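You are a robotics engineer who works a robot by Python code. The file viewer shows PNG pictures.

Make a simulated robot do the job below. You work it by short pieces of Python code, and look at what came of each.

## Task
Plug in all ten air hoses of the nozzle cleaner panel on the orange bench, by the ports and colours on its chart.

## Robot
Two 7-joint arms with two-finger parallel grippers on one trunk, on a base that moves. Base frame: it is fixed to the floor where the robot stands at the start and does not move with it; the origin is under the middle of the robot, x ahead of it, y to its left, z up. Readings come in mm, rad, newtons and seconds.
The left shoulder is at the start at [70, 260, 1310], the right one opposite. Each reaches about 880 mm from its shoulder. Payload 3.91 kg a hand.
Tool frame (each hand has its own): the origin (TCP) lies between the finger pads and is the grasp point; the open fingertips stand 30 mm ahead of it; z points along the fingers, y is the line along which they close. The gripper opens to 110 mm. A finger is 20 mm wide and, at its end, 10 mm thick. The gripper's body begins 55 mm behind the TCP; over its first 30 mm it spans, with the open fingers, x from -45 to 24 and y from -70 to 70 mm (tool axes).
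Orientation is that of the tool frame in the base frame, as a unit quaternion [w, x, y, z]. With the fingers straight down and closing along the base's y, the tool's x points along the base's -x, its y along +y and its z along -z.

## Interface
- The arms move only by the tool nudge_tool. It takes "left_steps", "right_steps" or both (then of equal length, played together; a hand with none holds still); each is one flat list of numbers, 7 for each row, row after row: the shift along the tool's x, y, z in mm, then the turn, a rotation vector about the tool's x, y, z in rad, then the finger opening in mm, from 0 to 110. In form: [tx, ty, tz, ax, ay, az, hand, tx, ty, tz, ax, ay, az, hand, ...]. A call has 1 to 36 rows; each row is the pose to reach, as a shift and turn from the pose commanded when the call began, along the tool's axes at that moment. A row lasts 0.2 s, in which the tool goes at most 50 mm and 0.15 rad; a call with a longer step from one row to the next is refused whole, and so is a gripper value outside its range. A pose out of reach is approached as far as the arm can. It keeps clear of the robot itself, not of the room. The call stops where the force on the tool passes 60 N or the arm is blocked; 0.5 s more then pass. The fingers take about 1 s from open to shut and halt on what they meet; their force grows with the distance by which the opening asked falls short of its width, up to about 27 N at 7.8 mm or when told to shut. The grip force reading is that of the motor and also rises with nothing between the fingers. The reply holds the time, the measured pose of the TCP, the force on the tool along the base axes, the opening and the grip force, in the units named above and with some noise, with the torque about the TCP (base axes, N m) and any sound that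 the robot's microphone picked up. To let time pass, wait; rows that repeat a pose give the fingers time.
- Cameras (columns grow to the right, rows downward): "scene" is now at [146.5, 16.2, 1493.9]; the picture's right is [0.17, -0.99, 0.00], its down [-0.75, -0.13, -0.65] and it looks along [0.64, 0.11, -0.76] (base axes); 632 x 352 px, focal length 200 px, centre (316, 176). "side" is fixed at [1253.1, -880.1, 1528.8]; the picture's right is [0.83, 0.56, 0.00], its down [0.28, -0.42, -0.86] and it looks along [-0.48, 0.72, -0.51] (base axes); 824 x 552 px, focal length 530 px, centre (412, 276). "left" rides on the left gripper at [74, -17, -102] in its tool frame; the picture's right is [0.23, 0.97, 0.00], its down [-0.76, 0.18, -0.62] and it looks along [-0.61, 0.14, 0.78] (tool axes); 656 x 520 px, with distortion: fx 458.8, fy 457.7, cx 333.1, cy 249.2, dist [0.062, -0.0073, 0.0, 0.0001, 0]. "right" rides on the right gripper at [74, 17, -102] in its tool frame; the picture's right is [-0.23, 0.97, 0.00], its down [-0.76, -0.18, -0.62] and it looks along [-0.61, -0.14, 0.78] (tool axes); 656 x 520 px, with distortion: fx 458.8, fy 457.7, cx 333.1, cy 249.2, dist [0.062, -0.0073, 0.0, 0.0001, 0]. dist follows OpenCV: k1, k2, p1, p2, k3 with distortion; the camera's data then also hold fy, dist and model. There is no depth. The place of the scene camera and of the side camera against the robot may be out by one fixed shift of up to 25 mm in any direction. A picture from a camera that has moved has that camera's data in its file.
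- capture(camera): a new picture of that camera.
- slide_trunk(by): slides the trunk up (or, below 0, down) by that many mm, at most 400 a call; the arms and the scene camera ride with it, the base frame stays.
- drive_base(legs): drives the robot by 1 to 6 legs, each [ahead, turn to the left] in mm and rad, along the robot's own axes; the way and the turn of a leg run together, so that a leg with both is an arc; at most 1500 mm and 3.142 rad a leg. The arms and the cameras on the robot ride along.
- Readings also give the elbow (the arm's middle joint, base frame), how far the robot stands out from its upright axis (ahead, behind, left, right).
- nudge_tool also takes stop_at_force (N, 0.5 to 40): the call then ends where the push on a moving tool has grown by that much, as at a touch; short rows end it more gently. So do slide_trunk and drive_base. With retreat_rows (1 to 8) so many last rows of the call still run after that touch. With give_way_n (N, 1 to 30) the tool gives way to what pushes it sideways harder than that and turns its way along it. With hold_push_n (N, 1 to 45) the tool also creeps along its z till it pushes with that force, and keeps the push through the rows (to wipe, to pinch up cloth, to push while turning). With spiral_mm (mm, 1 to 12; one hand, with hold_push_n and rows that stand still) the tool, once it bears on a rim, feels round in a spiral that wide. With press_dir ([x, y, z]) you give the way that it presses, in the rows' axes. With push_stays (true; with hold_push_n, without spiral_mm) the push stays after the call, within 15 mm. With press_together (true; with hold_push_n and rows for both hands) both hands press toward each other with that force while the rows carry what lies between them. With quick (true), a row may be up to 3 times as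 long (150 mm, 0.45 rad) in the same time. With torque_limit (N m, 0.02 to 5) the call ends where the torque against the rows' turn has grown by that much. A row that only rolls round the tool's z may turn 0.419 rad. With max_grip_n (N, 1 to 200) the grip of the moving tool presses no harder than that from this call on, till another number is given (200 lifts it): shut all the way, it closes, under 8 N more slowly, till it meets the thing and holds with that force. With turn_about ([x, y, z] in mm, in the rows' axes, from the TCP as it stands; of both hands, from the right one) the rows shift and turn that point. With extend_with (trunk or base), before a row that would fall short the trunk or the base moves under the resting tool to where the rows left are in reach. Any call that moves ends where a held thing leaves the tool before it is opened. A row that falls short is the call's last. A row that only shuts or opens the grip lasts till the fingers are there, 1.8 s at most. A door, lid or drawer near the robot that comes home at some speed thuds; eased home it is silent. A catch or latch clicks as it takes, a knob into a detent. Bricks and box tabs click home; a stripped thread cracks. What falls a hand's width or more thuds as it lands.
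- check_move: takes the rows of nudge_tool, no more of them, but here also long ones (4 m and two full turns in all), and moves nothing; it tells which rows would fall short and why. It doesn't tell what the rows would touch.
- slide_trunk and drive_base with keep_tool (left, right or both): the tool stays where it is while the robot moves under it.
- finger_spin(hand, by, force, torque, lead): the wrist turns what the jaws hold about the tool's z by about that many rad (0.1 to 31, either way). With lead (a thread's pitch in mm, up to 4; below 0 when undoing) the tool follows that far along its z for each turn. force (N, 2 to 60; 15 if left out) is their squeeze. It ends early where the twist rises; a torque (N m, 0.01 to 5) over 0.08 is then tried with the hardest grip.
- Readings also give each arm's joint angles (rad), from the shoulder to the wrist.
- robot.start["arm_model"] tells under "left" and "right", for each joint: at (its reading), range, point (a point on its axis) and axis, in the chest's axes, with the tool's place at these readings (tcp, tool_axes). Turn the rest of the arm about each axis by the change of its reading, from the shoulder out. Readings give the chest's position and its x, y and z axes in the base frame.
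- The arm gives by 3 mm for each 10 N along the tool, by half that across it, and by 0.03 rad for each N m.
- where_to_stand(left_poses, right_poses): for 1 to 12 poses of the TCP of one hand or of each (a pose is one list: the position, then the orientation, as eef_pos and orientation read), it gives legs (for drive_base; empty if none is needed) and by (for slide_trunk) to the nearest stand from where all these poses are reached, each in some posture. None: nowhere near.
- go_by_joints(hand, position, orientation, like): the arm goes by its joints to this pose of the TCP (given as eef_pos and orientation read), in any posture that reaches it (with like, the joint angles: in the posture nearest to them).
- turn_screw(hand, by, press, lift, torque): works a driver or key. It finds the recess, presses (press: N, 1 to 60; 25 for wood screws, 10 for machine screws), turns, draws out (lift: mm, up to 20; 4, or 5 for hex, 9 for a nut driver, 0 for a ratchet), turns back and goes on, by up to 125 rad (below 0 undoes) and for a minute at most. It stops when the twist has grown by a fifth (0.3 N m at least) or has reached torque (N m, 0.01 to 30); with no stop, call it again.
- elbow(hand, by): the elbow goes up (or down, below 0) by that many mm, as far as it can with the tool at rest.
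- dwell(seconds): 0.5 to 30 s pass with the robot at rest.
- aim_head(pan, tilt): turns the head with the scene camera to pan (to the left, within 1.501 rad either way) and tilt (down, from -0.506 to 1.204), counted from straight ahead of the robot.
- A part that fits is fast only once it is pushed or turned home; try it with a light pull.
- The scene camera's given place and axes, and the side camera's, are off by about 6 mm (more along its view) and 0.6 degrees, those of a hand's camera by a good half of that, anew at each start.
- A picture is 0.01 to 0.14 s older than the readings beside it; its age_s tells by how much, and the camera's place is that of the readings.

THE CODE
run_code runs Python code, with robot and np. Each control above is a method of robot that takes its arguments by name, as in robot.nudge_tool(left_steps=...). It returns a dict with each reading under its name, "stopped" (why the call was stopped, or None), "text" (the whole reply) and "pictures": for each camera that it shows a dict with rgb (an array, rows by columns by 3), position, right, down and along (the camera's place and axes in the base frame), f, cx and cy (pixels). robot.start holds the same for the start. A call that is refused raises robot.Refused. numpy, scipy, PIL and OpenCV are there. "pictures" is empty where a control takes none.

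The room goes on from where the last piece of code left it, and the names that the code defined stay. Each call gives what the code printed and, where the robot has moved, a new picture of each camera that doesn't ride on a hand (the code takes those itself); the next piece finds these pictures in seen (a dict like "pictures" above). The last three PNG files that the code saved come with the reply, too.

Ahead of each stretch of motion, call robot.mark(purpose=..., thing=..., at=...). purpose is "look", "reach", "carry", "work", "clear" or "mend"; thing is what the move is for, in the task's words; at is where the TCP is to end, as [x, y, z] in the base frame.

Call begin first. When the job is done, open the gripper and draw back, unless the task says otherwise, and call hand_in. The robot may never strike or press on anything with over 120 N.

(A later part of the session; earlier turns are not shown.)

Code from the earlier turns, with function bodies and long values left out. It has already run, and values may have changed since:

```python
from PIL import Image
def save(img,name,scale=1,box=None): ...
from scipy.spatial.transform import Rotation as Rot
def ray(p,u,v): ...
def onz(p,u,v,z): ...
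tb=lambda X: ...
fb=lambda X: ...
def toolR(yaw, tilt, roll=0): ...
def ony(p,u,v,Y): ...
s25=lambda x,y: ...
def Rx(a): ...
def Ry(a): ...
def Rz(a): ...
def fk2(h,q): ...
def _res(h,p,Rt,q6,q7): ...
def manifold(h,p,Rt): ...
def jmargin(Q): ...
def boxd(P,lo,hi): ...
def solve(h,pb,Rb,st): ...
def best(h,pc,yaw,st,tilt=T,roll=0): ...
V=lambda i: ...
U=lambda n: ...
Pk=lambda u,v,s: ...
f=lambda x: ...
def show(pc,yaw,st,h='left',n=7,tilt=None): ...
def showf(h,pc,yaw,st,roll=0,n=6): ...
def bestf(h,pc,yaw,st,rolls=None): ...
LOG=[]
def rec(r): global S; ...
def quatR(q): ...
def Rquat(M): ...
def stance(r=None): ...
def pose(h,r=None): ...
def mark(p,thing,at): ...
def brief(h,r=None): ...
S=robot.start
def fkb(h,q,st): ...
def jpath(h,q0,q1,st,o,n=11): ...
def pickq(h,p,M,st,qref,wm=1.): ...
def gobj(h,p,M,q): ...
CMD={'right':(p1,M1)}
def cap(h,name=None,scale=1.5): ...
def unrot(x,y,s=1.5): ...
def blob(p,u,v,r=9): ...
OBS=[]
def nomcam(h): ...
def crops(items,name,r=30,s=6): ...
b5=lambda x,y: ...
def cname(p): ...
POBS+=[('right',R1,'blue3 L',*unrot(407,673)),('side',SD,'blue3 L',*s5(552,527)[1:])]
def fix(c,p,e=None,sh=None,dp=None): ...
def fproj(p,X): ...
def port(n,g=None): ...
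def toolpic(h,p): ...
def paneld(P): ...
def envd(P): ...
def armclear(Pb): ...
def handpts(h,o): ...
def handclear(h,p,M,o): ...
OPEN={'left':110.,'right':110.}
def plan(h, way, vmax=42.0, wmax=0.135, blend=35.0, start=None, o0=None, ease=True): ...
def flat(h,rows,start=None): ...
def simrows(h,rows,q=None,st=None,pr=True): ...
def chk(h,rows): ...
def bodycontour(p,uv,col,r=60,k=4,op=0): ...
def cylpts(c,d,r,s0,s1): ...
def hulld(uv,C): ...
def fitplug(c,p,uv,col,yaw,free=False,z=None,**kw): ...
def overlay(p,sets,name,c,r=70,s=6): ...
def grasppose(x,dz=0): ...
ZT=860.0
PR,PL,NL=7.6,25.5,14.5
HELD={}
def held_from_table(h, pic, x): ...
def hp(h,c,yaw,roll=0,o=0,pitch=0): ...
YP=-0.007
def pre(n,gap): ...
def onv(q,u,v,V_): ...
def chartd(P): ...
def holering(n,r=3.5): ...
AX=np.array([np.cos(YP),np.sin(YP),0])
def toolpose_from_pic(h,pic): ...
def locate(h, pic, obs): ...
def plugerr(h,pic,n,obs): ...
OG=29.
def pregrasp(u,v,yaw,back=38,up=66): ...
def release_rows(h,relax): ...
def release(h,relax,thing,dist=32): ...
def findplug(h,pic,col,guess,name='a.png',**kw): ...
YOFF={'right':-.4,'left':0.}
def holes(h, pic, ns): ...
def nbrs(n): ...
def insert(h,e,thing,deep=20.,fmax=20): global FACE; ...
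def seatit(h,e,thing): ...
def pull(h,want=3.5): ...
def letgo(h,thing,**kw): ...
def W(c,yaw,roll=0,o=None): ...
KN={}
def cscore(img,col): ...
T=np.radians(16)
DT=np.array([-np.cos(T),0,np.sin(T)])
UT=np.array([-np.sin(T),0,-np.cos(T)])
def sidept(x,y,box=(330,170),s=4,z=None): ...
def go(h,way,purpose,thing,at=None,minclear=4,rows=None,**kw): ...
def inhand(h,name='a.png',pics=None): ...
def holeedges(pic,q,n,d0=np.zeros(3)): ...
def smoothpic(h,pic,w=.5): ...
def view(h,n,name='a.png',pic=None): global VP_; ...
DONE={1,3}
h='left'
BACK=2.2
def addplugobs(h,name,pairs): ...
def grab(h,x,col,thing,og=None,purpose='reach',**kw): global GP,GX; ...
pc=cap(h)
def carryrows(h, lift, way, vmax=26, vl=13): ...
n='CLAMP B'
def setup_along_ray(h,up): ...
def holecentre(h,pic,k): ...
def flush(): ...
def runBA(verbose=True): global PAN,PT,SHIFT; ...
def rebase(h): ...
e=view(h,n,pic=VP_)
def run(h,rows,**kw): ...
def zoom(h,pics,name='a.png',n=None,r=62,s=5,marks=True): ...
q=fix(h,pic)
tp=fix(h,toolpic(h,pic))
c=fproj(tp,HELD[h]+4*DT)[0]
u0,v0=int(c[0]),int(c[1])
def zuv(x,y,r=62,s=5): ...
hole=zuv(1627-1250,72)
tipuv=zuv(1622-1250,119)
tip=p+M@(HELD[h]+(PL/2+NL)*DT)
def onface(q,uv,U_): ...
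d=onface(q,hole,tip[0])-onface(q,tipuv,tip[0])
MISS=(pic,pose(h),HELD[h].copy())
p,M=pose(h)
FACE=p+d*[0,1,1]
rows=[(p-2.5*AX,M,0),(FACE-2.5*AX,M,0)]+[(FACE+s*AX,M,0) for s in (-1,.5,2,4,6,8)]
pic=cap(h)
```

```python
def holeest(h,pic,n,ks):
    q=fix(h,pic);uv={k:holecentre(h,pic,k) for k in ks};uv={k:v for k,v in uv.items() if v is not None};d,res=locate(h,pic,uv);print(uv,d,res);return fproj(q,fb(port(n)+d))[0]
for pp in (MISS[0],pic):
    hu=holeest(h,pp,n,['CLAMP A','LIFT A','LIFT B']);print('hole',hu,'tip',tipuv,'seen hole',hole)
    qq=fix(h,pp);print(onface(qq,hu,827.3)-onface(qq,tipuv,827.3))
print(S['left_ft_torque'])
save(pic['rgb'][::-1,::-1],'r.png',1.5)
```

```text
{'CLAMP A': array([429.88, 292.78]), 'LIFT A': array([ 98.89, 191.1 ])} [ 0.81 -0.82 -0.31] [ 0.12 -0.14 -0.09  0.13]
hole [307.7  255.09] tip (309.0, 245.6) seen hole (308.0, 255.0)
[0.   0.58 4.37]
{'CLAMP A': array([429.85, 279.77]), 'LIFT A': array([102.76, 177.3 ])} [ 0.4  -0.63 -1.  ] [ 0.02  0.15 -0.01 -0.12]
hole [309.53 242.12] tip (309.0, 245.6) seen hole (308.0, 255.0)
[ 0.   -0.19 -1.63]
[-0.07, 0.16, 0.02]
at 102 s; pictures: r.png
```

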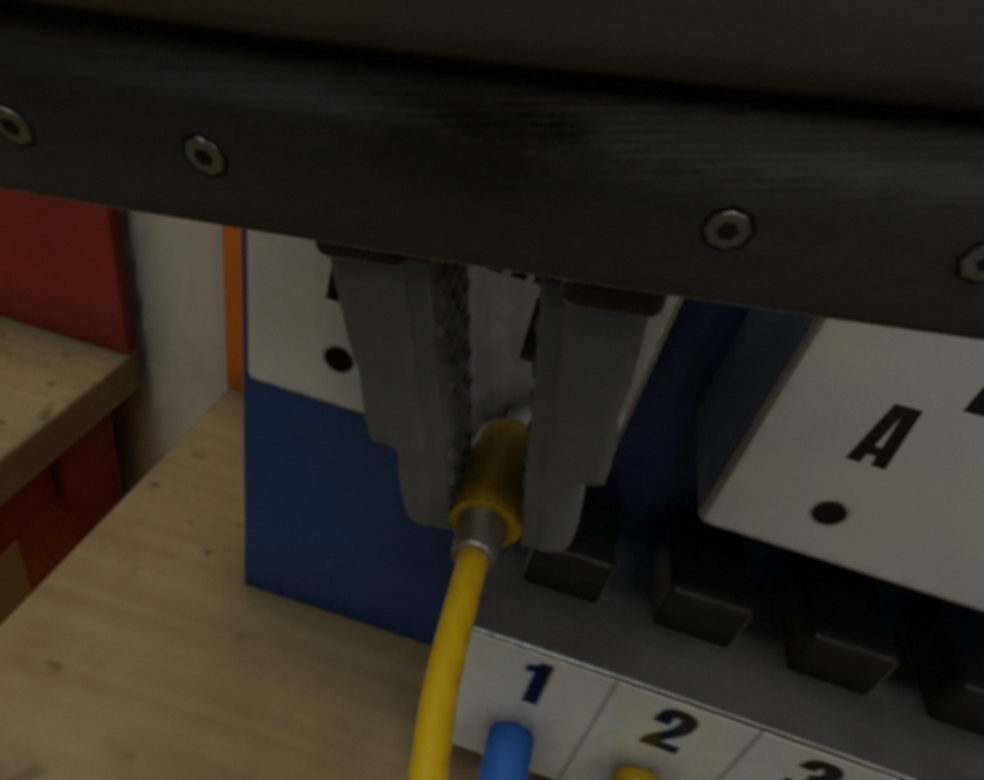

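```python
def run(h,rows,**kw):
    p0=CMD[h][0];r=rec(robot.nudge_tool(**{h+'_steps':flat(h,rows)},**kw));OPEN[h]=rows[-1][2]
    p,M=pose(h);F=np.linalg.norm(r[h+'_wrist_force']);pc,Mc=rows[-1][:2]
    if r['stopped'] and "row's line" in r['stopped']:
        PP=np.array([p0]+[k[0] for k in rows]);cand=[(a+(b-a)*np.clip((p-a)@(b-a)/max((b-a)@(b-a),1e-9),0,1),i) for i,(a,b) in enumerate(zip(PP[:-1],PP[1:])) if i>0 or len(rows)==1]
        c,i=min(cand,key=lambda k:np.linalg.norm(k[0]-p));CMD[h]=(c,rows[i][1]);print('(on line)')
    elif r['stopped'] or kw.get('hold_push_n') or np.linalg.norm(p-pc)>5+F: CMD[h]=(p,M);print('(resync)')
    elif F<1.6 and len(rows)>3 and p[2]>900: CMD[h]=(pc+.4*(p-pc),Rot.from_rotvec(.3*Rot.from_matrix(M@Mc.T).as_rotvec()).as_matrix()@Mc)
    else: CMD[h]=(pc,Mc)
    print(h,'t',r['time'],'stop',r['stopped'],'p',p.round(1),'err',(p-pc).round(1),'F',tb(r[h+'_wrist_force']).round(1),'open',r[h+'_opening'],'q',np.array(r[h+'_joint angles']),'elb',tb(r[h+'_elbow']).round())
    ex={k:v for k,v in r.items() if not k.startswith(('left_','right_','stopped','right joints','left joints')) and k not in robot.start}
    if ex:print(ex)
    return r
p,M=CMD[h];FACE=p+[0,-.3,-1.8]
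rows=[(FACE+s*AX,M,0) for s in (-1,.5,2,4,6,8)]
r=run(h,rows,stop_at_force=8);print(pose(h)[0]-FACE)
pic=cap(h);zoom(h,[pic])
```

```text
left t 103.1 stop None p [ 798.2  161.5 1072.5] err [-2.1  0.8  2.8] F [-5.5 -0.7 -1.9] open 13.8 q [ 1.85  1.57 -2.24  1.54 -0.88  0.04  2.02] elb [ 517.  256. 1414.]
[5.94 0.7  2.8 ]
at 103 s; pictures: scene, side, a.png
```

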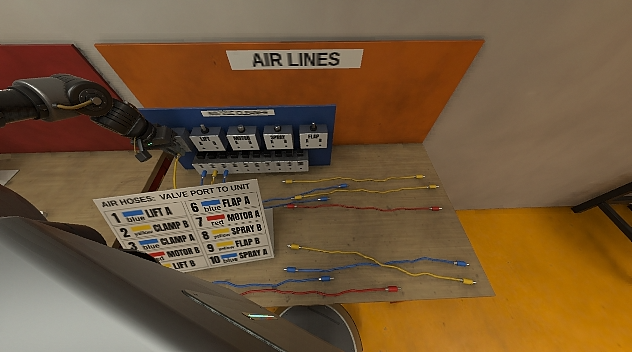

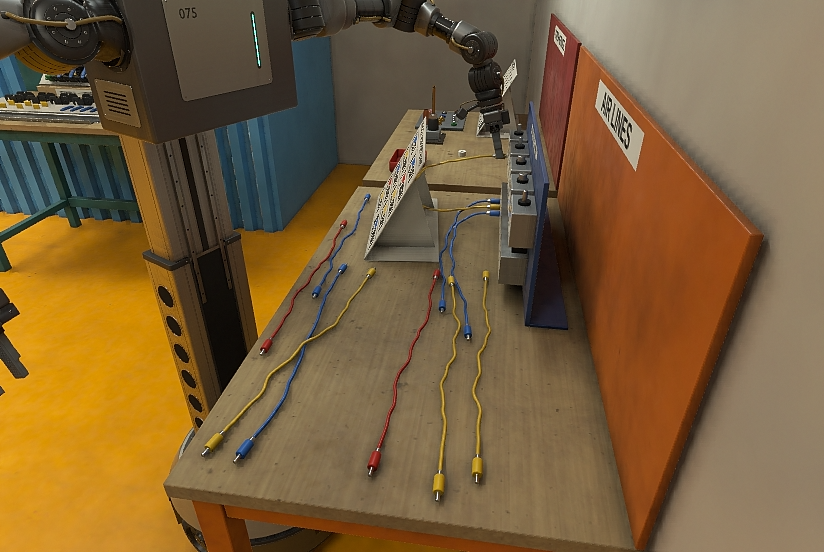

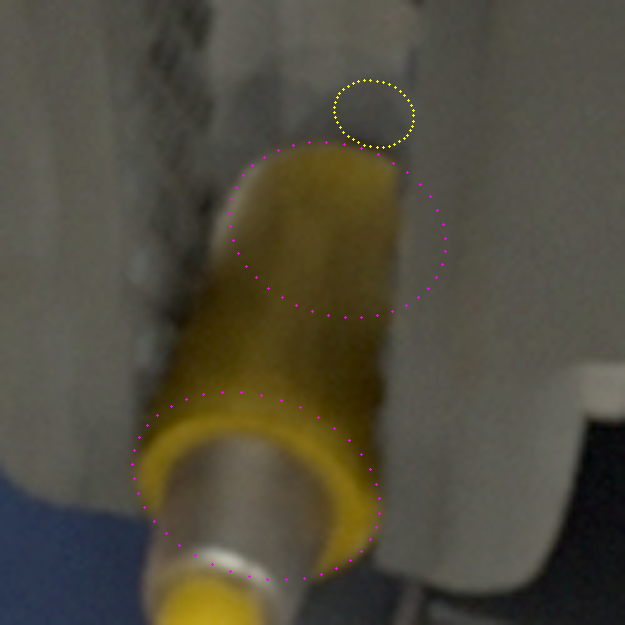

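```python
p,M=CMD[h];mark('work','plug yellow air hose into CLAMP B',p+7*AX)
r=run(h,[(p+s*AX,M,0) for s in (2.5,5,7.5,10,12)],stop_at_force=18);print(pose(h)[0]-FACE)
if 'snap' in str(r.get('heard')): print(pull(h));SEAT=[(h,n,cap(h),pose(h),HELD[h].copy())]
for r_ in LOG:
    if 'left_eef_pos' in r_: print(r_['time'],tb(r_['left_eef_pos']).round(1),tb(r_['right_eef_pos']).round(1),tb(r_['chest position']).round(1))
```

```text
left t 104.5 stop None p [ 804.5  160.5 1071.8] err [-7.7 -0.2  2.1] F [-14.4  -2.2  -2.2] open 13.8 q [ 1.84  1.53 -2.25  1.5  -0.87  0.07  2.02] elb [ 529.  250. 1415.]
{'heard': 'snap'}
[12.32 -0.32  2.1 ]
left t 105.2 stop None p [ 804.2  160.4 1071.4] err [ 1.7 -0.3  1.7] F [ 1.1  1.  -3. ] open 13.8 q [ 1.84  1.56 -2.23  1.53 -0.87  0.04  2.02] elb [ 521.  255. 1413.]
pull 1.1 N, moved -0.4 mm
(np.False_, 2.1)
2.0 [ 632.3  -31.2 1452.3] [ 279.8 -268.5 1464.5] [   0.9    0.3 1421.8]
9.2 [ 146.3  372.2 1452.6] [ 383.4   17.5 1466.7] [ 113.5 -259.2 1421.9]
11.0 [ 146.9  374.9 1452.8] [ 383.5   21.3 1466.5] [ 113.6 -256.4 1420.6]
16.5 [ 147.1  374.7 1452.9] [ 730.7    0.3 1174.1] [ 114.4 -256.6 1424.4]
18.4 [ 147.   374.5 1452.7] [749.6   6.1 959.1] [ 115.5 -257.4 1423.3]
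19.9 [ 148.2  375.6 1451.2] [755.   43.4 900.6] [ 115.8 -256.8 1423.3]
21.7 [ 146.6  374.7 1451.7] [755.2  41.1 891. ] [ 114.8 -258.  1424.1]
22.5 [ 146.6  374.6 1451.8] [755.3  41.4 891. ] [ 114.8 -258.1 1424.1]
25.8 [ 146.8  374.  1452.1] [763.5  32.5 945.3] [ 114.9 -258.6 1424.6]
29.3 [ 146.8  374.3 1452. ] [785.6  30.9 945.2] [ 114.9 -258.4 1424.5]
31.9 [ 147.3  373.9 1452.8] [789.   31.  944.9] [ 113.  -257.3 1423.8]
32.9 [ 151.7  376.  1450.6] [789.1  30.5 944.8] [ 117.6 -256.9 1424.1]
34.7 [ 148.4  375.3 1451.9] [778.3  22.  973.1] [ 114.7 -257.5 1424.3]
37.9 [ 148.5  375.3 1451.9] [699.1 148.6 958.6] [ 115.2 -256.5 1421.2]
39.4 [ 146.8  375.2 1451.9] [699.4 186.1 891. ] [ 114.9 -256.  1421.2]
40.1 [ 147.   374.7 1452.1] [699.6 186.2 890.9] [ 115.3 -256.5 1421.2]
43.3 [ 146.7  375.5 1452.8] [767.1 121.1 944.6] [ 114.3 -256.6 1424.8]
46.1 [ 146.   374.3 1452.4] [790.  120.1 946.1] [ 113.3 -258.7 1425.3]
46.8 [ 149.1  375.3 1452. ] [790.5 119.5 945.3] [ 116.  -258.2 1425.5]
48.6 [ 147.2  374.5 1453.1] [780.3 110.2 974. ] [ 113.9 -258.6 1424.9]
52.5 [ 147.3  374.  1453.3] [ 566.5 -276.6  957.7] [ 114.4 -258.  1424.2]
54.0 [ 147.6  374.8 1452.9] [ 567.5 -238.6  891.8] [ 115.3 -256.2 1425.2]
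54.7 [ 147.3  374.4 1453.1] [ 567.5 -238.6  891.8] [ 114.9 -256.6 1425.2]
56.6 [ 146.9  373.9 1452.1] [ 702.5 -229.4 1005. ] [ 113.7 -258.5 1424.6]
58.5 [ 147.8  374.2 1452.7] [ 580.5 -267.7  955.4] [ 115.1 -257.4 1424.1]
59.6 [ 146.7  374.5 1453.2] [ 583.3 -236.6  891.1] [ 114.6 -257.7 1424.2]
60.4 [ 146.8  374.8 1452.9] [ 583.3 -236.6  891.1] [ 114.7 -257.5 1424.1]
62.1 [ 147.4  374.8 1453. ] [ 587.8 -237.8  938.5] [ 115.2 -257.4 1424.1]
67.6 [ 147.2  374.8 1453. ] [769.9  76.3 943.5] [ 115.  -257.4 1423.8]
70.8 [ 145.9  373.3 1453.4] [795.   74.5 946.5] [ 112.  -258.7 1424.2]
71.7 [ 149.9  374.7 1452.6] [794.6  74.6 946. ] [ 115.4 -258.  1424.7]
73.4 [ 148.9  374.4 1452.3] [783.3  66.2 971.6] [ 115.4 -257.4 1424.6]
77.1 [ 149.   374.6 1452.1] [ 689.  -297.4 1024.9] [ 114.3 -256.2 1426.8]
82.5 [ 788.2 -313.1 1449.7] [ 111.4 -848.8 1024.2] [ 155.  -278.3 1424.8]
84.5 [ 782.8 -312.5 1451.7] [ 107.  -847.7 1025.8] [ 150.1 -275.1 1425.7]
88.0 [ 623.1 -348.7  955.9] [ 107.  -847.7 1025.8] [ 150.1 -275.  1424.7]
89.4 [ 621.8 -383.8  892.5] [ 106.9 -848.  1025.4] [ 150.9 -276.4 1426.9]
90.1 [ 621.7 -384.   892.4] [ 106.6 -847.6 1025.8] [ 150.5 -273.3 1426.1]
97.1 [ 778.6  158.2 1070.3] [ 106.8 -847.6 1025.9] [ 150.2 -274.3 1425.1]
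99.8 [ 791.7  159.1 1067.4] [ 106.7 -847.3 1025. ] [ 147.6 -274.3 1424.5]
101.5 [ 792.2  161.1 1071.5] [ 108.5 -846.8 1025.9] [ 150.4 -274.5 1424.3]
103.1 [ 798.2  161.5 1072.5] [ 108.  -846.9 1025.6] [ 149.1 -274.3 1425.3]
104.5 [ 804.5  160.5 1071.8] [ 106.  -846.4 1023.5] [ 146.1 -274.5 1424.2]
105.2 [ 804.2  160.4 1071.4] [ 107.2 -846.4 1024.8] [ 150.7 -273.7 1424.2]
at 105 s; pictures: scene, side
```

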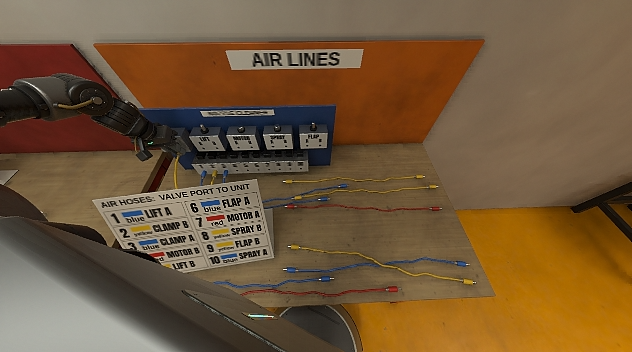

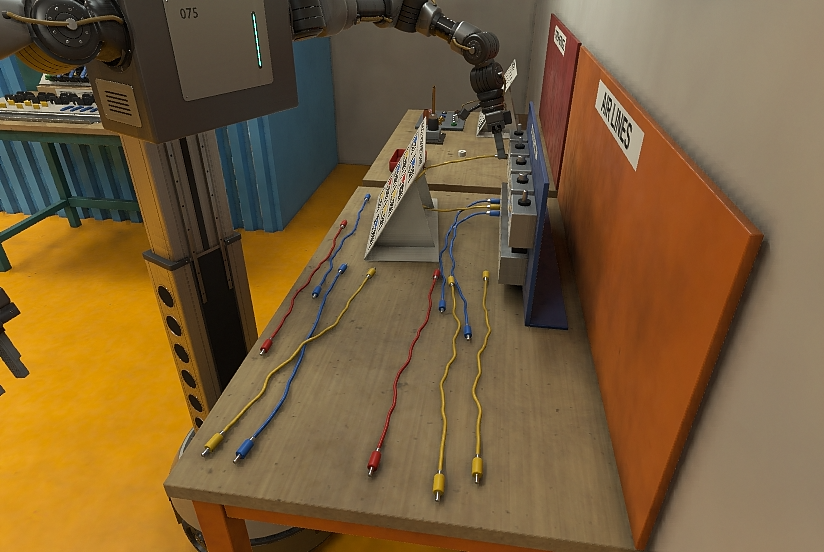

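```python
def pull(h,want=4.8):
    p,M=CMD[h];pm=pose(h)[0];F0=tb(S[h+'_wrist_force'])@AX;d=(want-F0)/1.7
    r=run(h,[(p-AX*d*k,M,0) for k in (.7,1,1)]);F=tb(r[h+'_wrist_force'])@AX;mv=(pose(h)[0]-pm)@AX
    print('pull %.1f N, moved %.1f mm'%(F,mv));return bool(F>2 and mv>-1.8),0
print(pull(h));DONE.add(n)
def seatcal(h,pic,n,held):
    q=fix(h,pic);uv={k:holecentre(h,pic,k) for k in nbrs(n) if k not in DONE};uv={k:v for k,v in uv.items() if v is not None}
    d,res=locate(h,pic,uv) if uv else (np.zeros(3),0);p,M=toolpose_from_pic(h,pic)
    for dd in (d,0*d):
        c=M.T@(port(n)+dd-p)-held;print(n,list(uv),'shift',dd,'hole-held: s %.2f up %.2f y %.2f'%(c@DT,c@UT,c[1]))
    return uv
pic=cap(h);uv=seatcal(h,pic,n,HELD[h]);seatcal(h,SEAT[0][2],n,HELD[h])
for k,v in uv.items():OBS.append((h,pic,k,*v))
for k in ('CLAMP A','LIFT A'):OBS.append((h,MISS[0],k,*holecentre(h,MISS[0],k)))
```

```text
left t 105.9 stop None p [ 804.1  161.2 1070.5] err [3.8 0.5 0.8] F [ 3.8  1.4 -1.6] open 13.8 q [ 1.84  1.56 -2.23  1.54 -0.86  0.03  2.02] elb [ 518.  259. 1415.]
pull 3.8 N, moved -0.1 mm
(True, 0)
CLAMP B ['CLAMP A', 'LIFT A'] shift [ 1.12 -1.35 -0.07] hole-held: s 15.59 up -2.02 y 0.07
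CLAMP B ['CLAMP A', 'LIFT A'] shift [ 0. -0. -0.] hole-held: s 14.47 up -1.75 y 1.39
CLAMP B ['CLAMP A', 'LIFT A'] shift [ 0.97 -0.72 -0.93] hole-held: s 15.56 up -2.09 y 0.01
CLAMP B ['CLAMP A', 'LIFT A'] shift [ 0. -0. -0.] hole-held: s 14.59 up -1.07 y 0.58
at 106 s; pictures: scene, side
```

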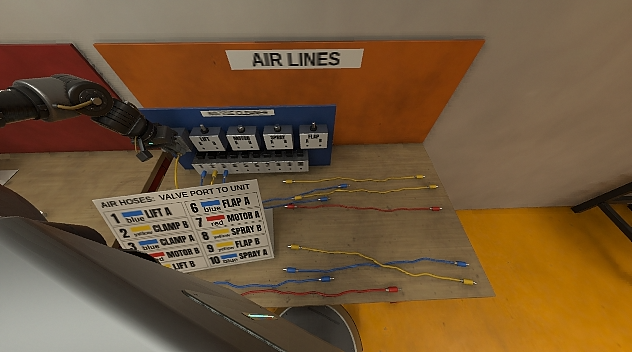

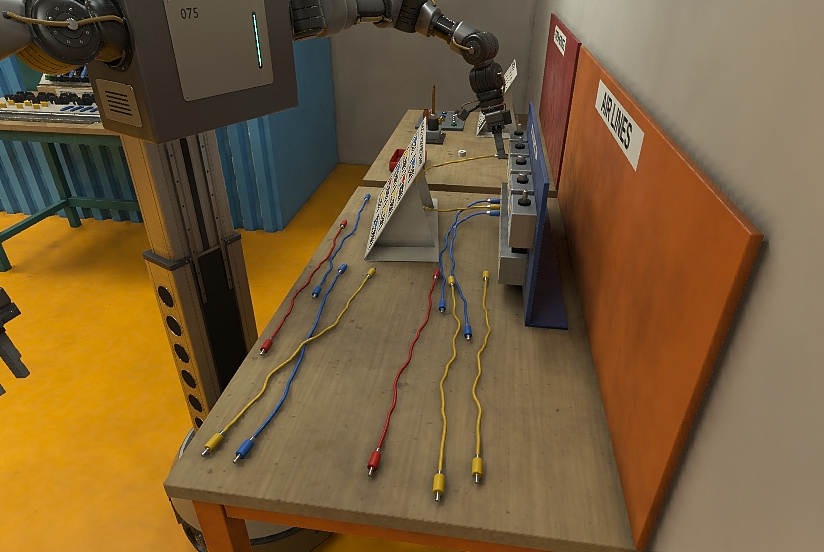

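```python
UOFF={'left':-.8,'right':-.6};ZTOUCH={'left':892.0,'right':891.1}
def grasppose(x,dz=0,hh=None):
    hh=hh or h;M=toolR(x[2],T);d=np.array([np.cos(x[2]),np.sin(x[2]),0]);z=ZTOUCH[hh]-.7
    return np.array([x[0],x[1],ZT+PR+dz])-BACK*d-(z-ZT-PR)/np.cos(T)*M[:,2],M
def grab(h,x,col,thing,og=None,purpose='reach',**kw):
    global GP,GX
    og=og or OG;pg,Mg=grasppose(x,hh=h);d=np.array([np.cos(x[2]),np.sin(x[2]),0])
    rows=plan(h,[(pg+[0,0,30]-5*d,Mg,og),(pg+[0,0,7],Mg,og)],blend=18)+[(pg+[0,0,2.5],Mg,og),(pg,Mg,og)]
    o=simrows(h,rows);assert all(k[1] for k in o);mark(purpose,thing,pg)
    r=run(h,rows);assert not r['stopped']
    Fz=r[h+'_wrist_force'][2];z1=pose(h)[0][2];GP=pic=cap(h)
    assert Fz<9 and z1<ZTOUCH[h]+2,'BLOCKED'
    dz=-.9 if Fz<1.2 else 0
    r=run(h,[(pg+[0,0,dz],Mg,0)]);z2=pose(h)[0][2]
    zt=(z1+z2)/2 if not dz else (z2*2+z1-.5)/3
    q=fix(h,pic);uv=fproj(q,fb([x[0],x[1],ZT+PR]))[0]
    x2,e,C,uvs=fitplug(h,pic,uv,col,x[2],**kw);GX=x2;uv=fproj(q,fb([x2[0],x2[1],ZT+PR]))[0]
    t=fix(h,toolpic(h,pic));o,rr=ray(t,*uv);up=-(zt-867.7)+UOFF[h];ct=o+rr*((up-o@UT)/(rr@UT))
    print('Fz',Fz,'z',z1,z2,'plug',x2,'rms %.2f'%e,'in tool',ct,'s %.2f up %.2f'%(ct@DT,ct@UT))
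    if e>1.2: print('BAD FIT');ct=Mg.T@(np.array([x[0],x[1],ZT+PR])-pg);ct+=UT*(up-ct@UT)
    ct[1]=YOFF[h];HELD[h]=ct;return pic
def insert(h,e,thing,deep=20.5,fmax=20):
    global FACE
    p,M=CMD[h];FACE=p+e;mark('work',thing,FACE+13.3*AX)
    g=e@AX;ss=[s for s in(-12,-7) if s>-g+3]+[-4,-2,-.5,1,3,5,7]
    r=run(h,[(FACE+AX*s,M,0) for s in ss],stop_at_force=9);d=pose(h)[0]-FACE;print('depth',d.round(2))
    if d@AX<3: return r
    p,M=CMD[h];s0=(p-FACE)@AX
    r=run(h,[(FACE+AX*s,M,0) for s in (10,13,15.5,18,deep) if s>s0+1],stop_at_force=fmax);d=pose(h)[0]-FACE;print('depth',d.round(2),'heard',r.get('heard'))
    return r
def seatit(h,e,thing,n=None):
    r=insert(h,e,thing)
    if 'snap' in str(r.get('heard')):
        ok,_=pull(h);print('HOLDS' if ok else 'CHECK')
        if ok and n is not None:
            DONE.add(n);pic=cap(h);uv=seatcal(h,pic,n,HELD[h])
            for k,v in uv.items():OBS.append((h,pic,k,*v))
        return ok
    print('NO SNAP');return False
letgo(h,'yellow air hose in CLAMP B')
x=KN['blue3 R']
way=[W((755,90,1115),-.4,-.1),W((735,-120,1090),-1.1),W((705,-290,990),-1.5),pregrasp(*x)]
go(h,way,'reach','free end of the blue air hose from port 1',at=grasppose(x)[0])
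PG=cap(h);x=findplug(h,PG,'blue',x)
```

```text
left t 107.9 stop None p [ 795.5  163.4 1102.5] err [ 1.5 -2.   2.3] F [ 0.5 -0.3  0.4] open 26.7 q [ 1.9   1.62 -2.13  1.57 -1.02  0.01  1.99] elb [ 503.  264. 1413.]
sim rows 16 ok True minmargin 0.28 clear arm/chart/panel/table [79. 25. 18. 66.] qend [ 1.4   0.56 -2.12  1.68 -0.66 -0.21  1.55] elb [ 699.  -52. 1352.]
left t 111.6 stop None p [ 695.4 -314.9  956.5] err [ 2.4  0.  -0.8] F [ 0.2  1.1 -0.2] open 28.6 q [ 1.38  0.57 -2.06  1.68 -0.71 -0.23  1.54] elb [ 696.  -47. 1341.]
plug [ 696.24 -359.28   -1.51] rms 0.38
at 112 s; pictures: scene, side, a.png
```

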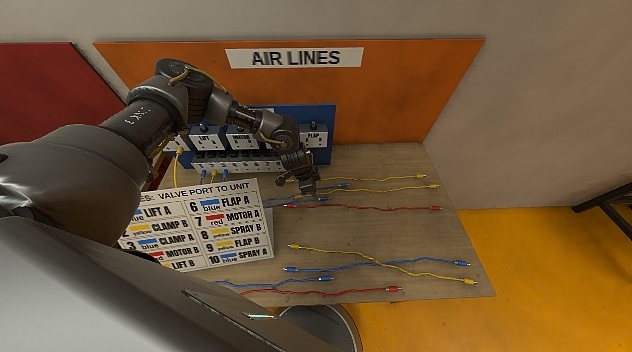

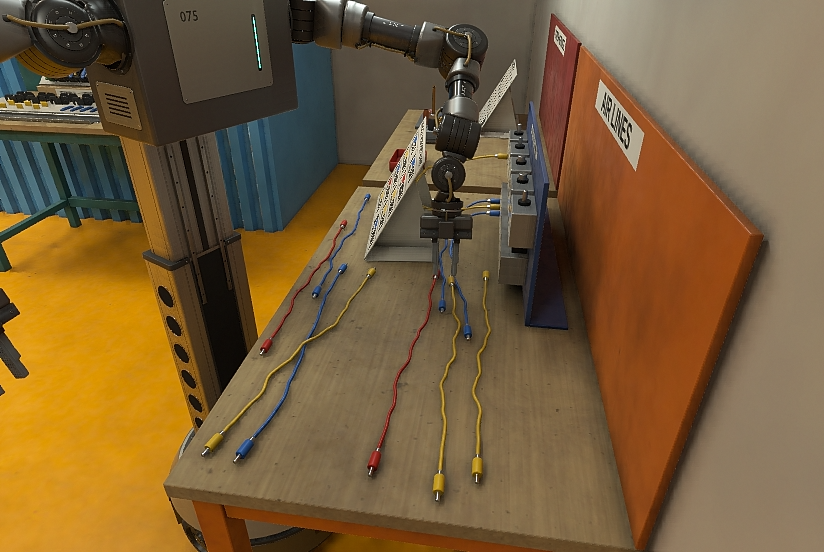

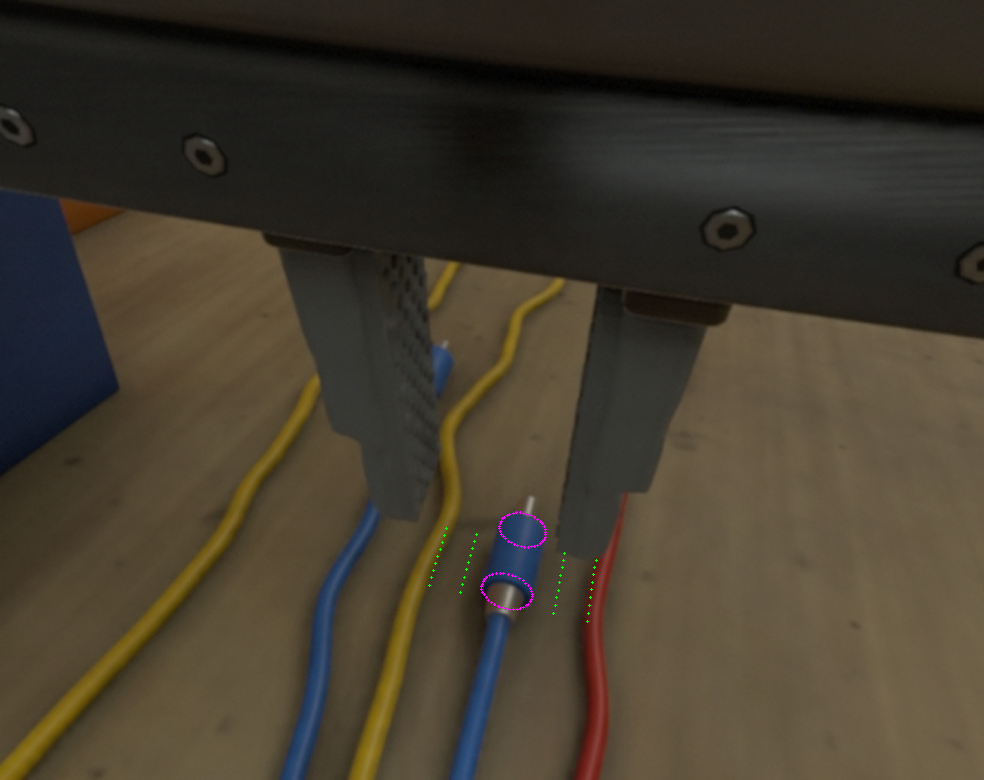

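```python
def sync(h,k=.6):
    p,M=pose(h);pc,Mc=CMD[h];CMD[h]=(pc+k*(p-pc),Rot.from_rotvec(.4*k*Rot.from_matrix(M@Mc.T).as_rotvec()).as_matrix()@Mc)
sync(h)
pic=grab(h,x,'blue','free end of the blue air hose from port 1',og=23);pc=cap(h);inhand(h,'c.png',pics=[pic,pc])
addplugobs(h,'blue3 R2',[(PG,x),(pic,GX)])
n='LIFT A';vn=port(n)[1]
way=[hp(h,(720,-290,1060),-1.25),hp(h,(755,-130,1165),-.8,-.08),hp(h,(760,35,1160),-.3,-.15),hp(h,(770,vn-2,1100),-.05,-.15),hp(h,pre(n,11)+[0,-2.5,0],YP,-.15)]
rows=carryrows(h,hp(h,(x[0]+2,x[1]+5,915),x[2]+.03),way,vmax=28)
go(h,None,'carry','blue air hose from port 1 to LIFT A',rows=rows)
sync(h);e=view(h,n)
save(cap('side')['rgb'],'b.png',4,(350,100,560,350))
```

```text
sim rows 5 ok True minmargin 0.49 clear arm/chart/panel/table [65. 82. 69. -0.] qend [ 1.25  0.43 -2.07  1.44 -0.62 -0.19  1.46] elb [ 685.  -94. 1294.]
left t 112.8 stop None p [ 695.8 -349.5  892.4] err [0.1 0.8 1.1] F [1.3 2.7 3.1] open 22.5 q [ 1.24  0.44 -2.05  1.44 -0.64 -0.2   1.45] elb [ 681.  -91. 1294.]
left t 113.6 stop None p [ 694.8 -350.1  891.6] err [-0.8  0.2  0.3] F [-2.5  1.3  3.1] open 13.6 q [ 1.24  0.44 -2.05  1.44 -0.63 -0.2   1.45] elb [ 683.  -91. 1289.]
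Fz 3.1 z 892.4 891.6 plug [ 696.46 -359.47   -1.51] rms 0.76 in tool [-2.39 -0.72 26.8 ] s 9.68 up -25.10
sim rows 28 ok True minmargin 0.17 clear arm/chart/panel/table [69. 36. 26. 10.] qend [ 1.74  1.52 -2.13  1.79 -0.88 -0.14  2.25] elb [ 533.  248. 1412.]
left t 119.7 stop None p [ 779.6   80.6 1068.4] err [-0.5 -0.1 -1.5] F [-0.7  0.3 -0.5] open 13.6 q [ 1.62  1.53 -2.01  1.79 -0.87 -0.15  2.25] elb [ 529.  248. 1414.]
reading-cmd [-0.03  0.11 -0.13]
edges {'CLAMP A': 40, 'LIFT A': 25, 'LIFT B': 40}
shift [ 0.33 -0.42 -0.26  0.06] tip->hole [11.46  1.97  0.62] axis [1.0, -0.007, 0.006]
at 120 s; pictures: scene, side, c.png, a.png, b.png
```

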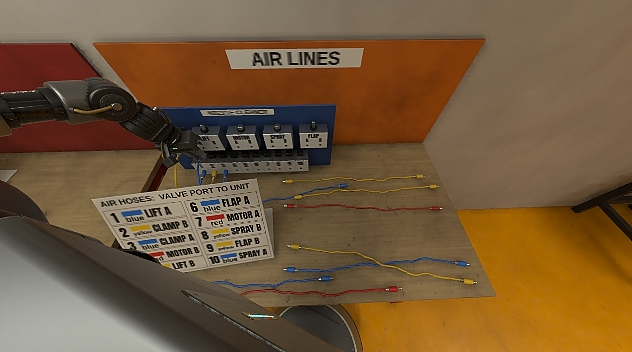

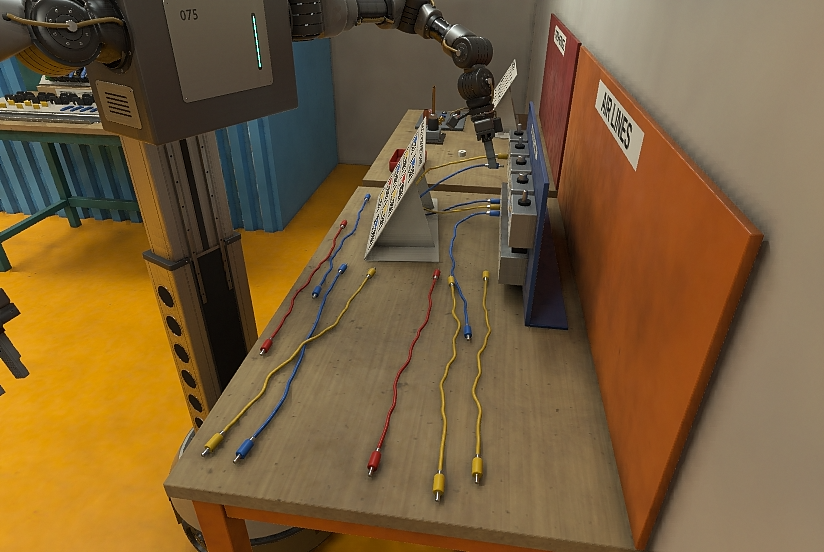

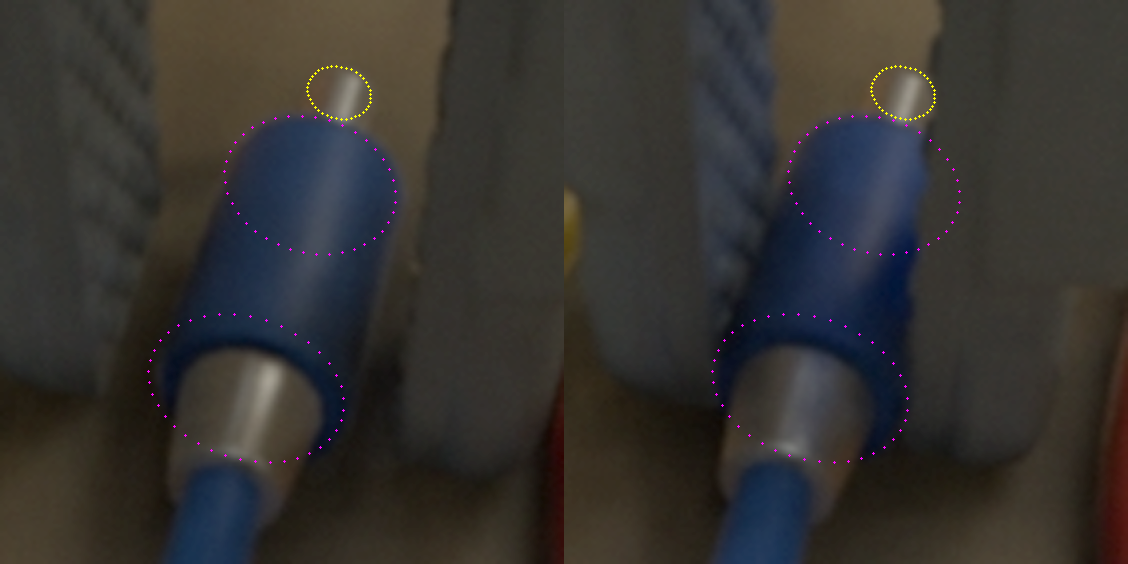

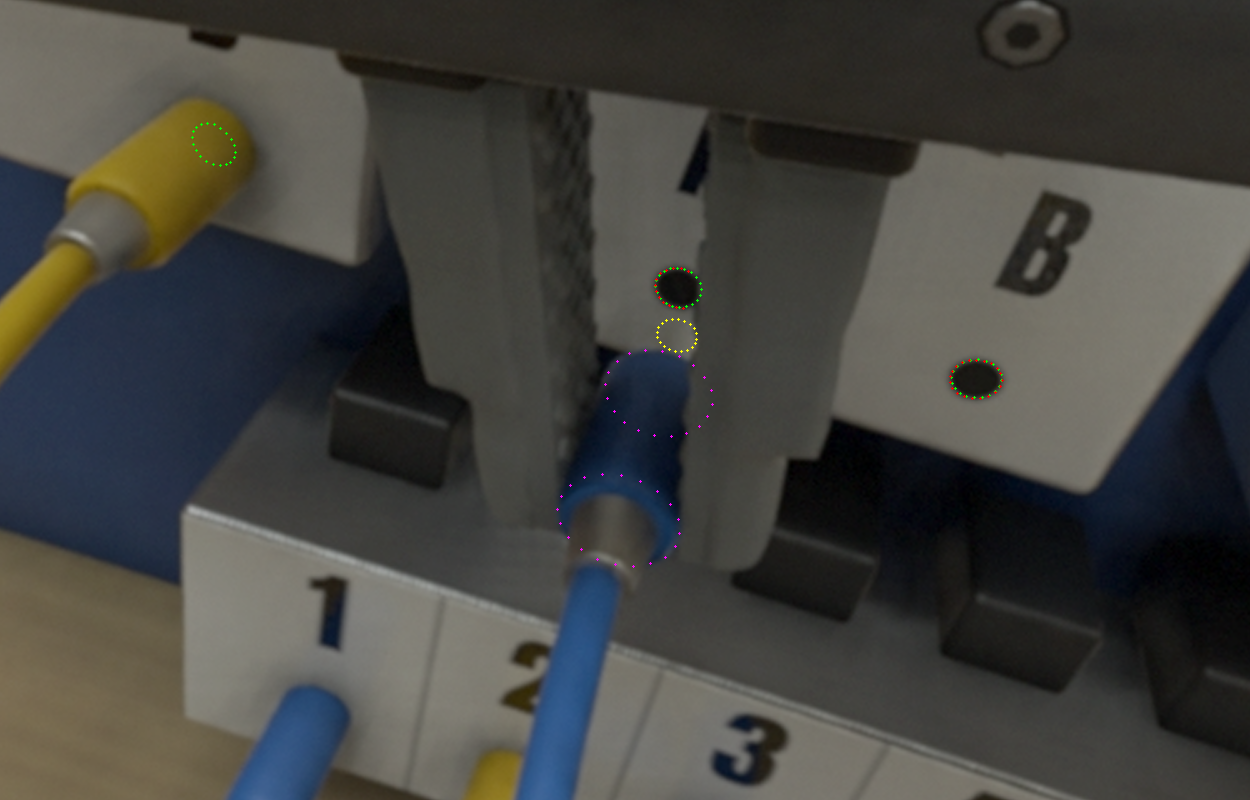

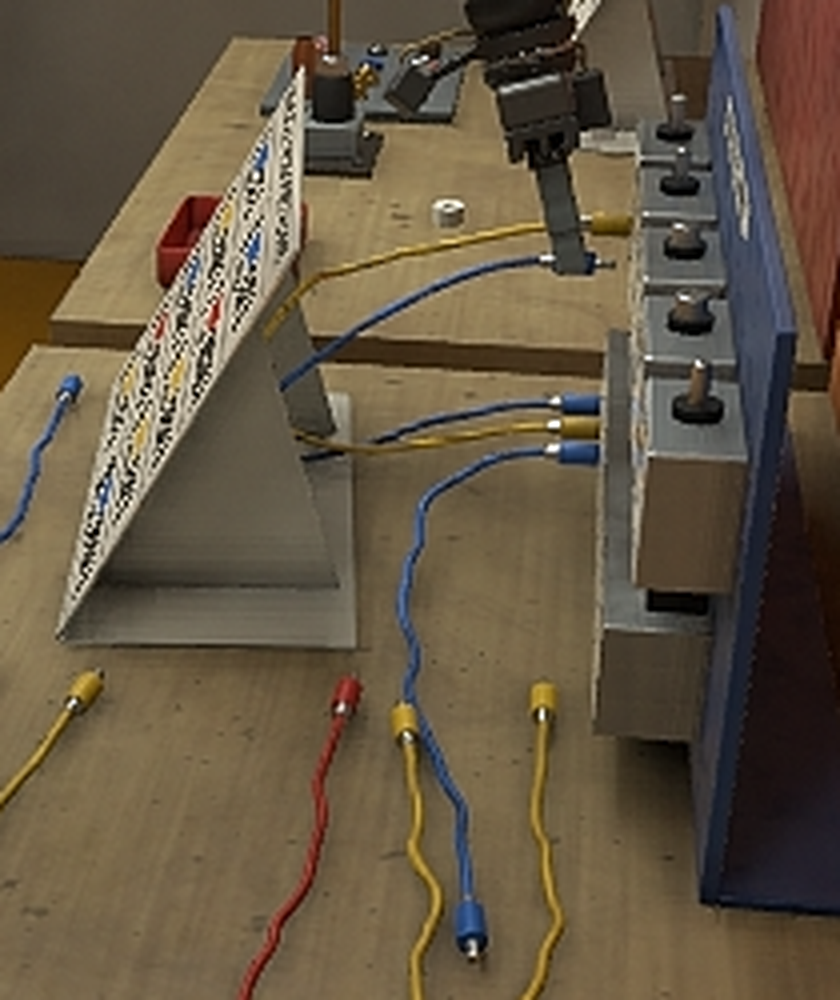

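```python
ok=seatit(h,e+[-.3,0,.4],'plug blue air hose into LIFT A',n)
```

```text
left t 122.2 stop None p [ 795.    82.9 1070.3] err [-2.9  0.4  0.5] F [-5.8  0.8 -0.7] open 13.6 q [ 1.61  1.49 -2.    1.73 -0.88 -0.11  2.23] elb [ 540.  244. 1410.]
depth [4.1  0.35 0.51]
left t 123.6 stop None p [ 805.    81.6 1071.3] err [-6.4 -0.8  1.5] F [-12.2  -1.2  -0.7] open 13.6 q [ 1.61  1.47 -1.99  1.68 -0.88 -0.08  2.22] elb [ 551.  236. 1413.]
{'heard': 'snap'}
depth [14.11 -0.95  1.51] heard snap
left t 124.3 stop None p [ 804.6   82.6 1070.9] err [3.2 0.1 1.1] F [ 3.6  0.7 -1.3] open 13.6 q [ 1.6   1.49 -1.99  1.71 -0.87 -0.11  2.22] elb [ 543.  243. 1411.]
pull 3.6 N, moved -0.4 mm
HOLDS
LIFT A ['LIFT B'] shift [-0.42 -1.33 -0.31] hole-held: s 13.23 up 0.04 y 0.43
LIFT A ['LIFT B'] shift [-0. -0. -0.] hole-held: s 13.65 up 0.54 y 1.70
at 124 s; pictures: scene, side
```

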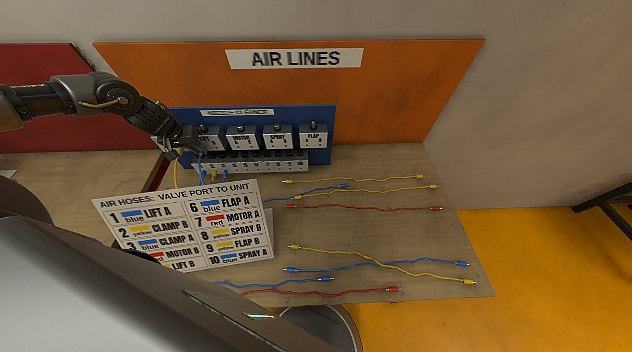

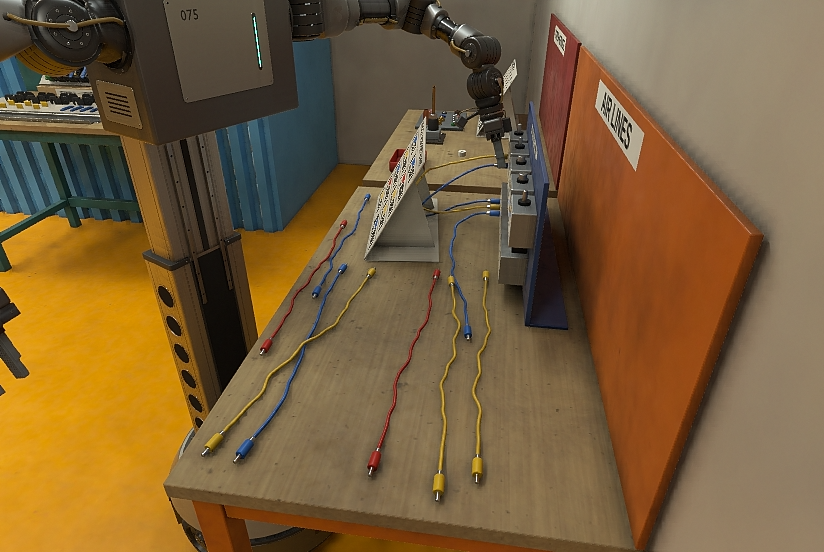

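```python
UOFF['left']=-1.3
letgo(h,'blue air hose in LIFT A');sync(h)
x=KN['blue4 R']+[0,1.5,0]
way=[W((755,20,1110),-.45,-.1),W((745,-180,1070),-1.15),W((750,-370,985),-1.45),pregrasp(*x)]
go(h,way,'reach','free end of the blue air hose from port 3',at=grasppose(x)[0]);sync(h)
PG=cap(h);x=findplug(h,PG,'blue',x)
pg,Mg=grasppose(x);simrows(h,[(pg,Mg,24)])
```

```text
left t 126.5 stop None p [ 794.3   86.2 1100.3] err [-0.1 -1.   0.1] F [-0.1  0.3 -0.3] open 26.7 q [ 1.66  1.53 -1.92  1.76 -0.99 -0.1   2.23] elb [ 530.  246. 1417.]
sim rows 17 ok True minmargin 0.32 clear arm/chart/panel/table [42. 49. 17. 66.] qend [ 1.34  0.36 -1.95  1.28 -0.79 -0.06  1.48] elb [ 689. -129. 1327.]
left t 130.4 stop None p [ 749.2 -398.6  959.3] err [-2.1  0.9  2. ] F [0.6 0.5 0.1] open 28.9 q [ 1.35  0.36 -1.96  1.3  -0.79 -0.07  1.5 ] elb [ 690. -129. 1330.]
plug [ 756.88 -447.33   -1.47] rms 0.47
sim rows 1 ok True minmargin 0.56 clear arm/chart/panel/table [ 31. 200.  35.  -0.] qend [ 1.22  0.16 -2.    0.9  -0.7   0.06  1.38] elb [ 657. -192. 1278.]
at 130 s; pictures: scene, side, a.png
```

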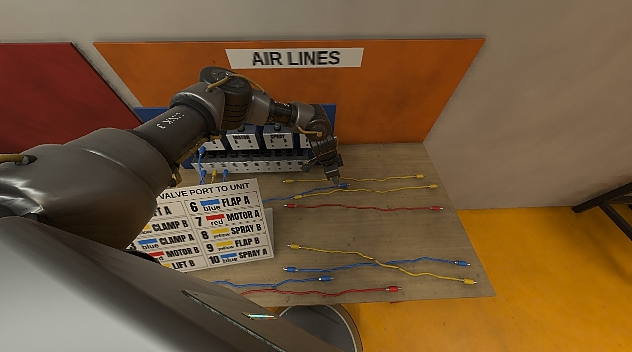

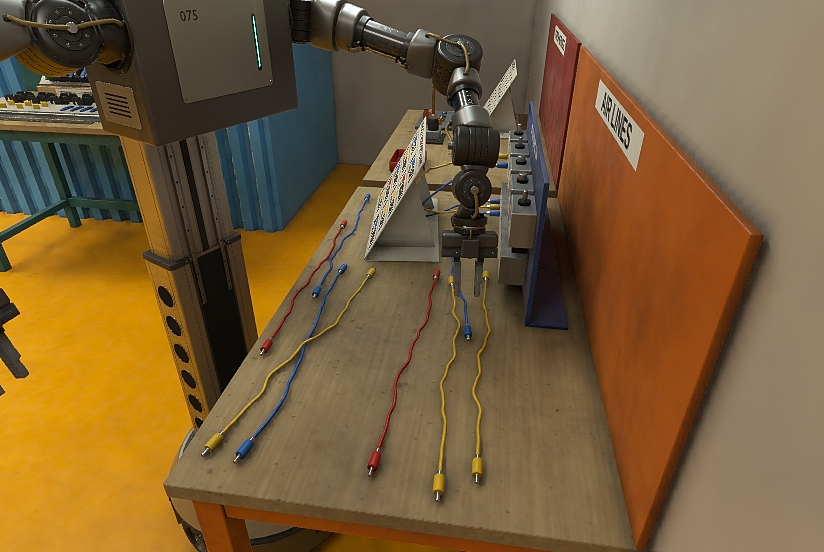

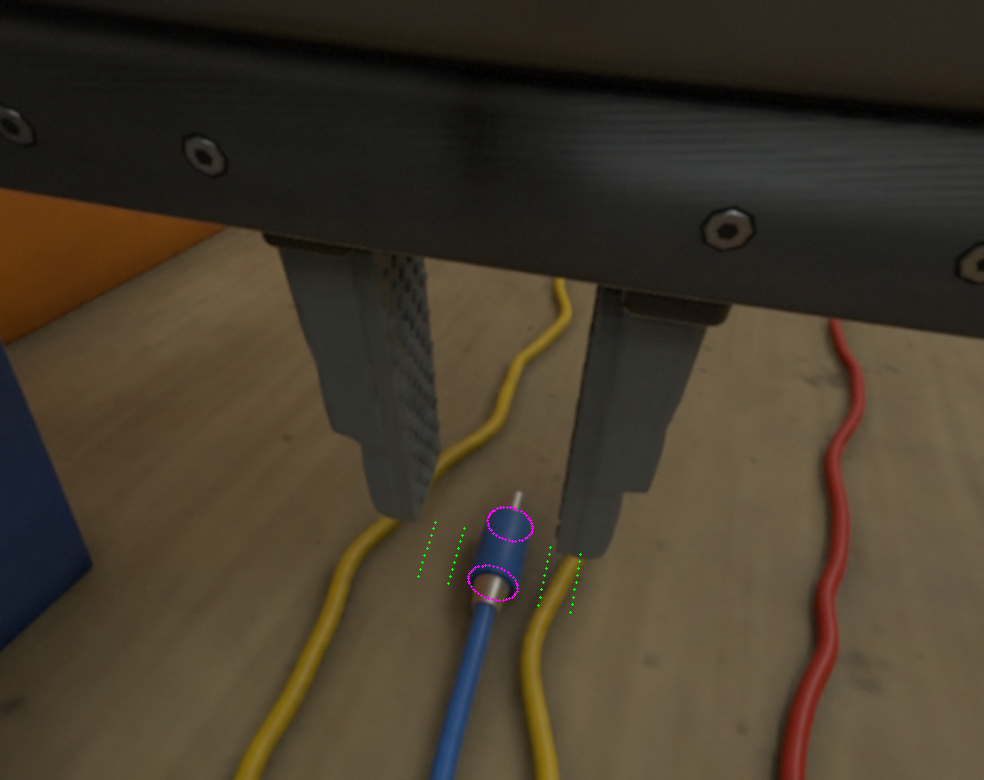

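```python
def tracehose(hh,pic,pts_,x):
    q=fix(hh,pic);d=np.array([np.cos(x[2]),np.sin(x[2])]);nrm=np.array([-d[1],d[0]])
    for a,b in pts_:
        X=tb(onz(q,*unrot(a,b),863))[:2];print(X.round(1),'along %.1f left %.1f'%((X-x[:2])@d,(X-x[:2])@nrm))
tracehose(h,PG,[(540,750),(530,680),(535,640),(555,597),(575,563)],x)
PGprev=[o[1] for o in POBS if o[2]=='blue3 R2'][0]
tracehose(h,PGprev,[(452,500),(447,435),(470,402),(503,368),(515,322),(553,292)],x)
tracehose(h,PG,[(320,640),(350,565),(385,528),(445,465),(495,425)],x)
```

```text
[ 729.  -393.7] along -56.1 left -22.5
[ 736.5 -411. ] along -38.1 left -16.7
[ 738.6 -423.6] along -25.4 left -15.8
[ 737.  -440.5] along -8.7 left -19.1
[ 734.3 -456.1] along 6.5 left -23.3
[ 724.3 -381.9] along -68.3 left -26.0
[ 737.9 -415.6] along -33.5 left -15.8
[ 736.2 -439.9] along -9.5 left -19.9
[ 730.3 -470.3] along 20.2 left -28.8
[ 736.  -513.5] along 63.8 left -27.3
[ 725.1 -553.7] along 102.7 left -42.1
[ 795.4 -401.4] along -41.9 left 42.9
[ 800.6 -428.4] along -14.5 left 45.4
[ 797.4 -446.8] along 3.5 left 40.4
[ 790.9 -484.3] along 40.1 left 30.2
[ 781.3 -515.2] along 70.0 left 17.6
at 130 s; pictures: none, as the robot has not moved
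```

```python
def grab(h,x,col,thing,og=None,purpose='reach',slide=0,side=0,**kw):
    global GP,GX
    og=og or OG;pg,Mg=grasppose(x,hh=h);d=np.array([np.cos(x[2]),np.sin(x[2]),0]);sd=side*np.array([-d[1],d[0],0])
    if slide:
        rows=plan(h,[(pg+[0,0,30]+(slide-4)*d+sd,Mg,og),(pg+[0,0,7]+slide*d+sd,Mg,og)],blend=18)+[(pg+[0,0,2]+slide*d+sd,Mg,og)]+[(pg+[0,0,1.2]+slide*k*d+sd*k,Mg,og) for k in (.85,.55,.25,.05)]+[(pg,Mg,og)]
    else: rows=plan(h,[(pg+[0,0,30]-5*d,Mg,og),(pg+[0,0,7],Mg,og)],blend=18)+[(pg+[0,0,2.5],Mg,og),(pg,Mg,og)]
    o=simrows(h,rows);assert all(k[1] for k in o);mark(purpose,thing,pg)
    r=run(h,rows);assert not r['stopped']
    Fz=r[h+'_wrist_force'][2];z1=pose(h)[0][2];GP=pic=cap(h)
    assert Fz<9 and z1<ZTOUCH[h]+2,'BLOCKED'
    dz=-.9 if Fz<1.2 else 0
    r=run(h,[(pg+[0,0,dz],Mg,0)]);z2=pose(h)[0][2]
    zt=(z1+z2)/2 if not dz else (z2*2+z1-.5)/3
    if r[h+'_wrist_force'][2]>1.2: zt=(zt+ZTOUCH[h])/2
    q=fix(h,pic);uv=fproj(q,fb([x[0],x[1],ZT+PR]))[0]
    x2,e,C,uvs=fitplug(h,pic,uv,col,x[2],**kw);GX=x2;uv=fproj(q,fb([x2[0],x2[1],ZT+PR]))[0]
    t=fix(h,toolpic(h,pic));o,rr=ray(t,*uv);up=-(zt-867.7)+UOFF[h];ct=o+rr*((up-o@UT)/(rr@UT))
    print('Fz',Fz,'z',z1,z2,'plug',x2,'rms %.2f'%e,'in tool',ct,'s %.2f up %.2f'%(ct@DT,ct@UT))
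    if e>1.2: print('BAD FIT');ct=Mg.T@(np.array([x[0],x[1],ZT+PR])-pg);ct+=UT*(up-ct@UT)
    ct[1]=YOFF[h];HELD[h]=ct;return pic
pic=grab(h,x,'blue','free end of the blue air hose from port 3',og=21.5,slide=24);pc=cap(h);inhand(h,'c.png',pics=[pic,pc]);save(pc['rgb'][::-1,::-1],'r.png',1.5)
```

```text
sim rows 10 ok True minmargin 0.48 clear arm/chart/panel/table [ 31. 174.  26.  -0.] qend [ 1.22  0.16 -2.01  0.9  -0.7   0.06  1.38] elb [ 657. -192. 1279.]
left t 132.6 stop None p [ 756.9 -440.2  892.2] err [ 0.9 -1.8  0.9] F [ 0.8 -2.1  2.9] open 21.6 q [ 1.21  0.16 -2.01  0.89 -0.69  0.07  1.37] elb [ 656. -193. 1280.]
left t 133.2 stop None p [ 756.7 -437.   891.4] err [0.7 1.4 0.1] F [-0.4 -1.1  3. ] open 13.9 q [ 1.22  0.16 -2.01  0.89 -0.69  0.07  1.38] elb [ 659. -193. 1278.]
Fz 2.9 z 892.2 891.4 plug [ 756.11 -445.54   -1.46] rms 3.10 in tool [-0.61 -0.49 26.7 ] s 7.95 up -25.50
BAD FIT
at 133 s; pictures: scene, side, c.png, r.png
```

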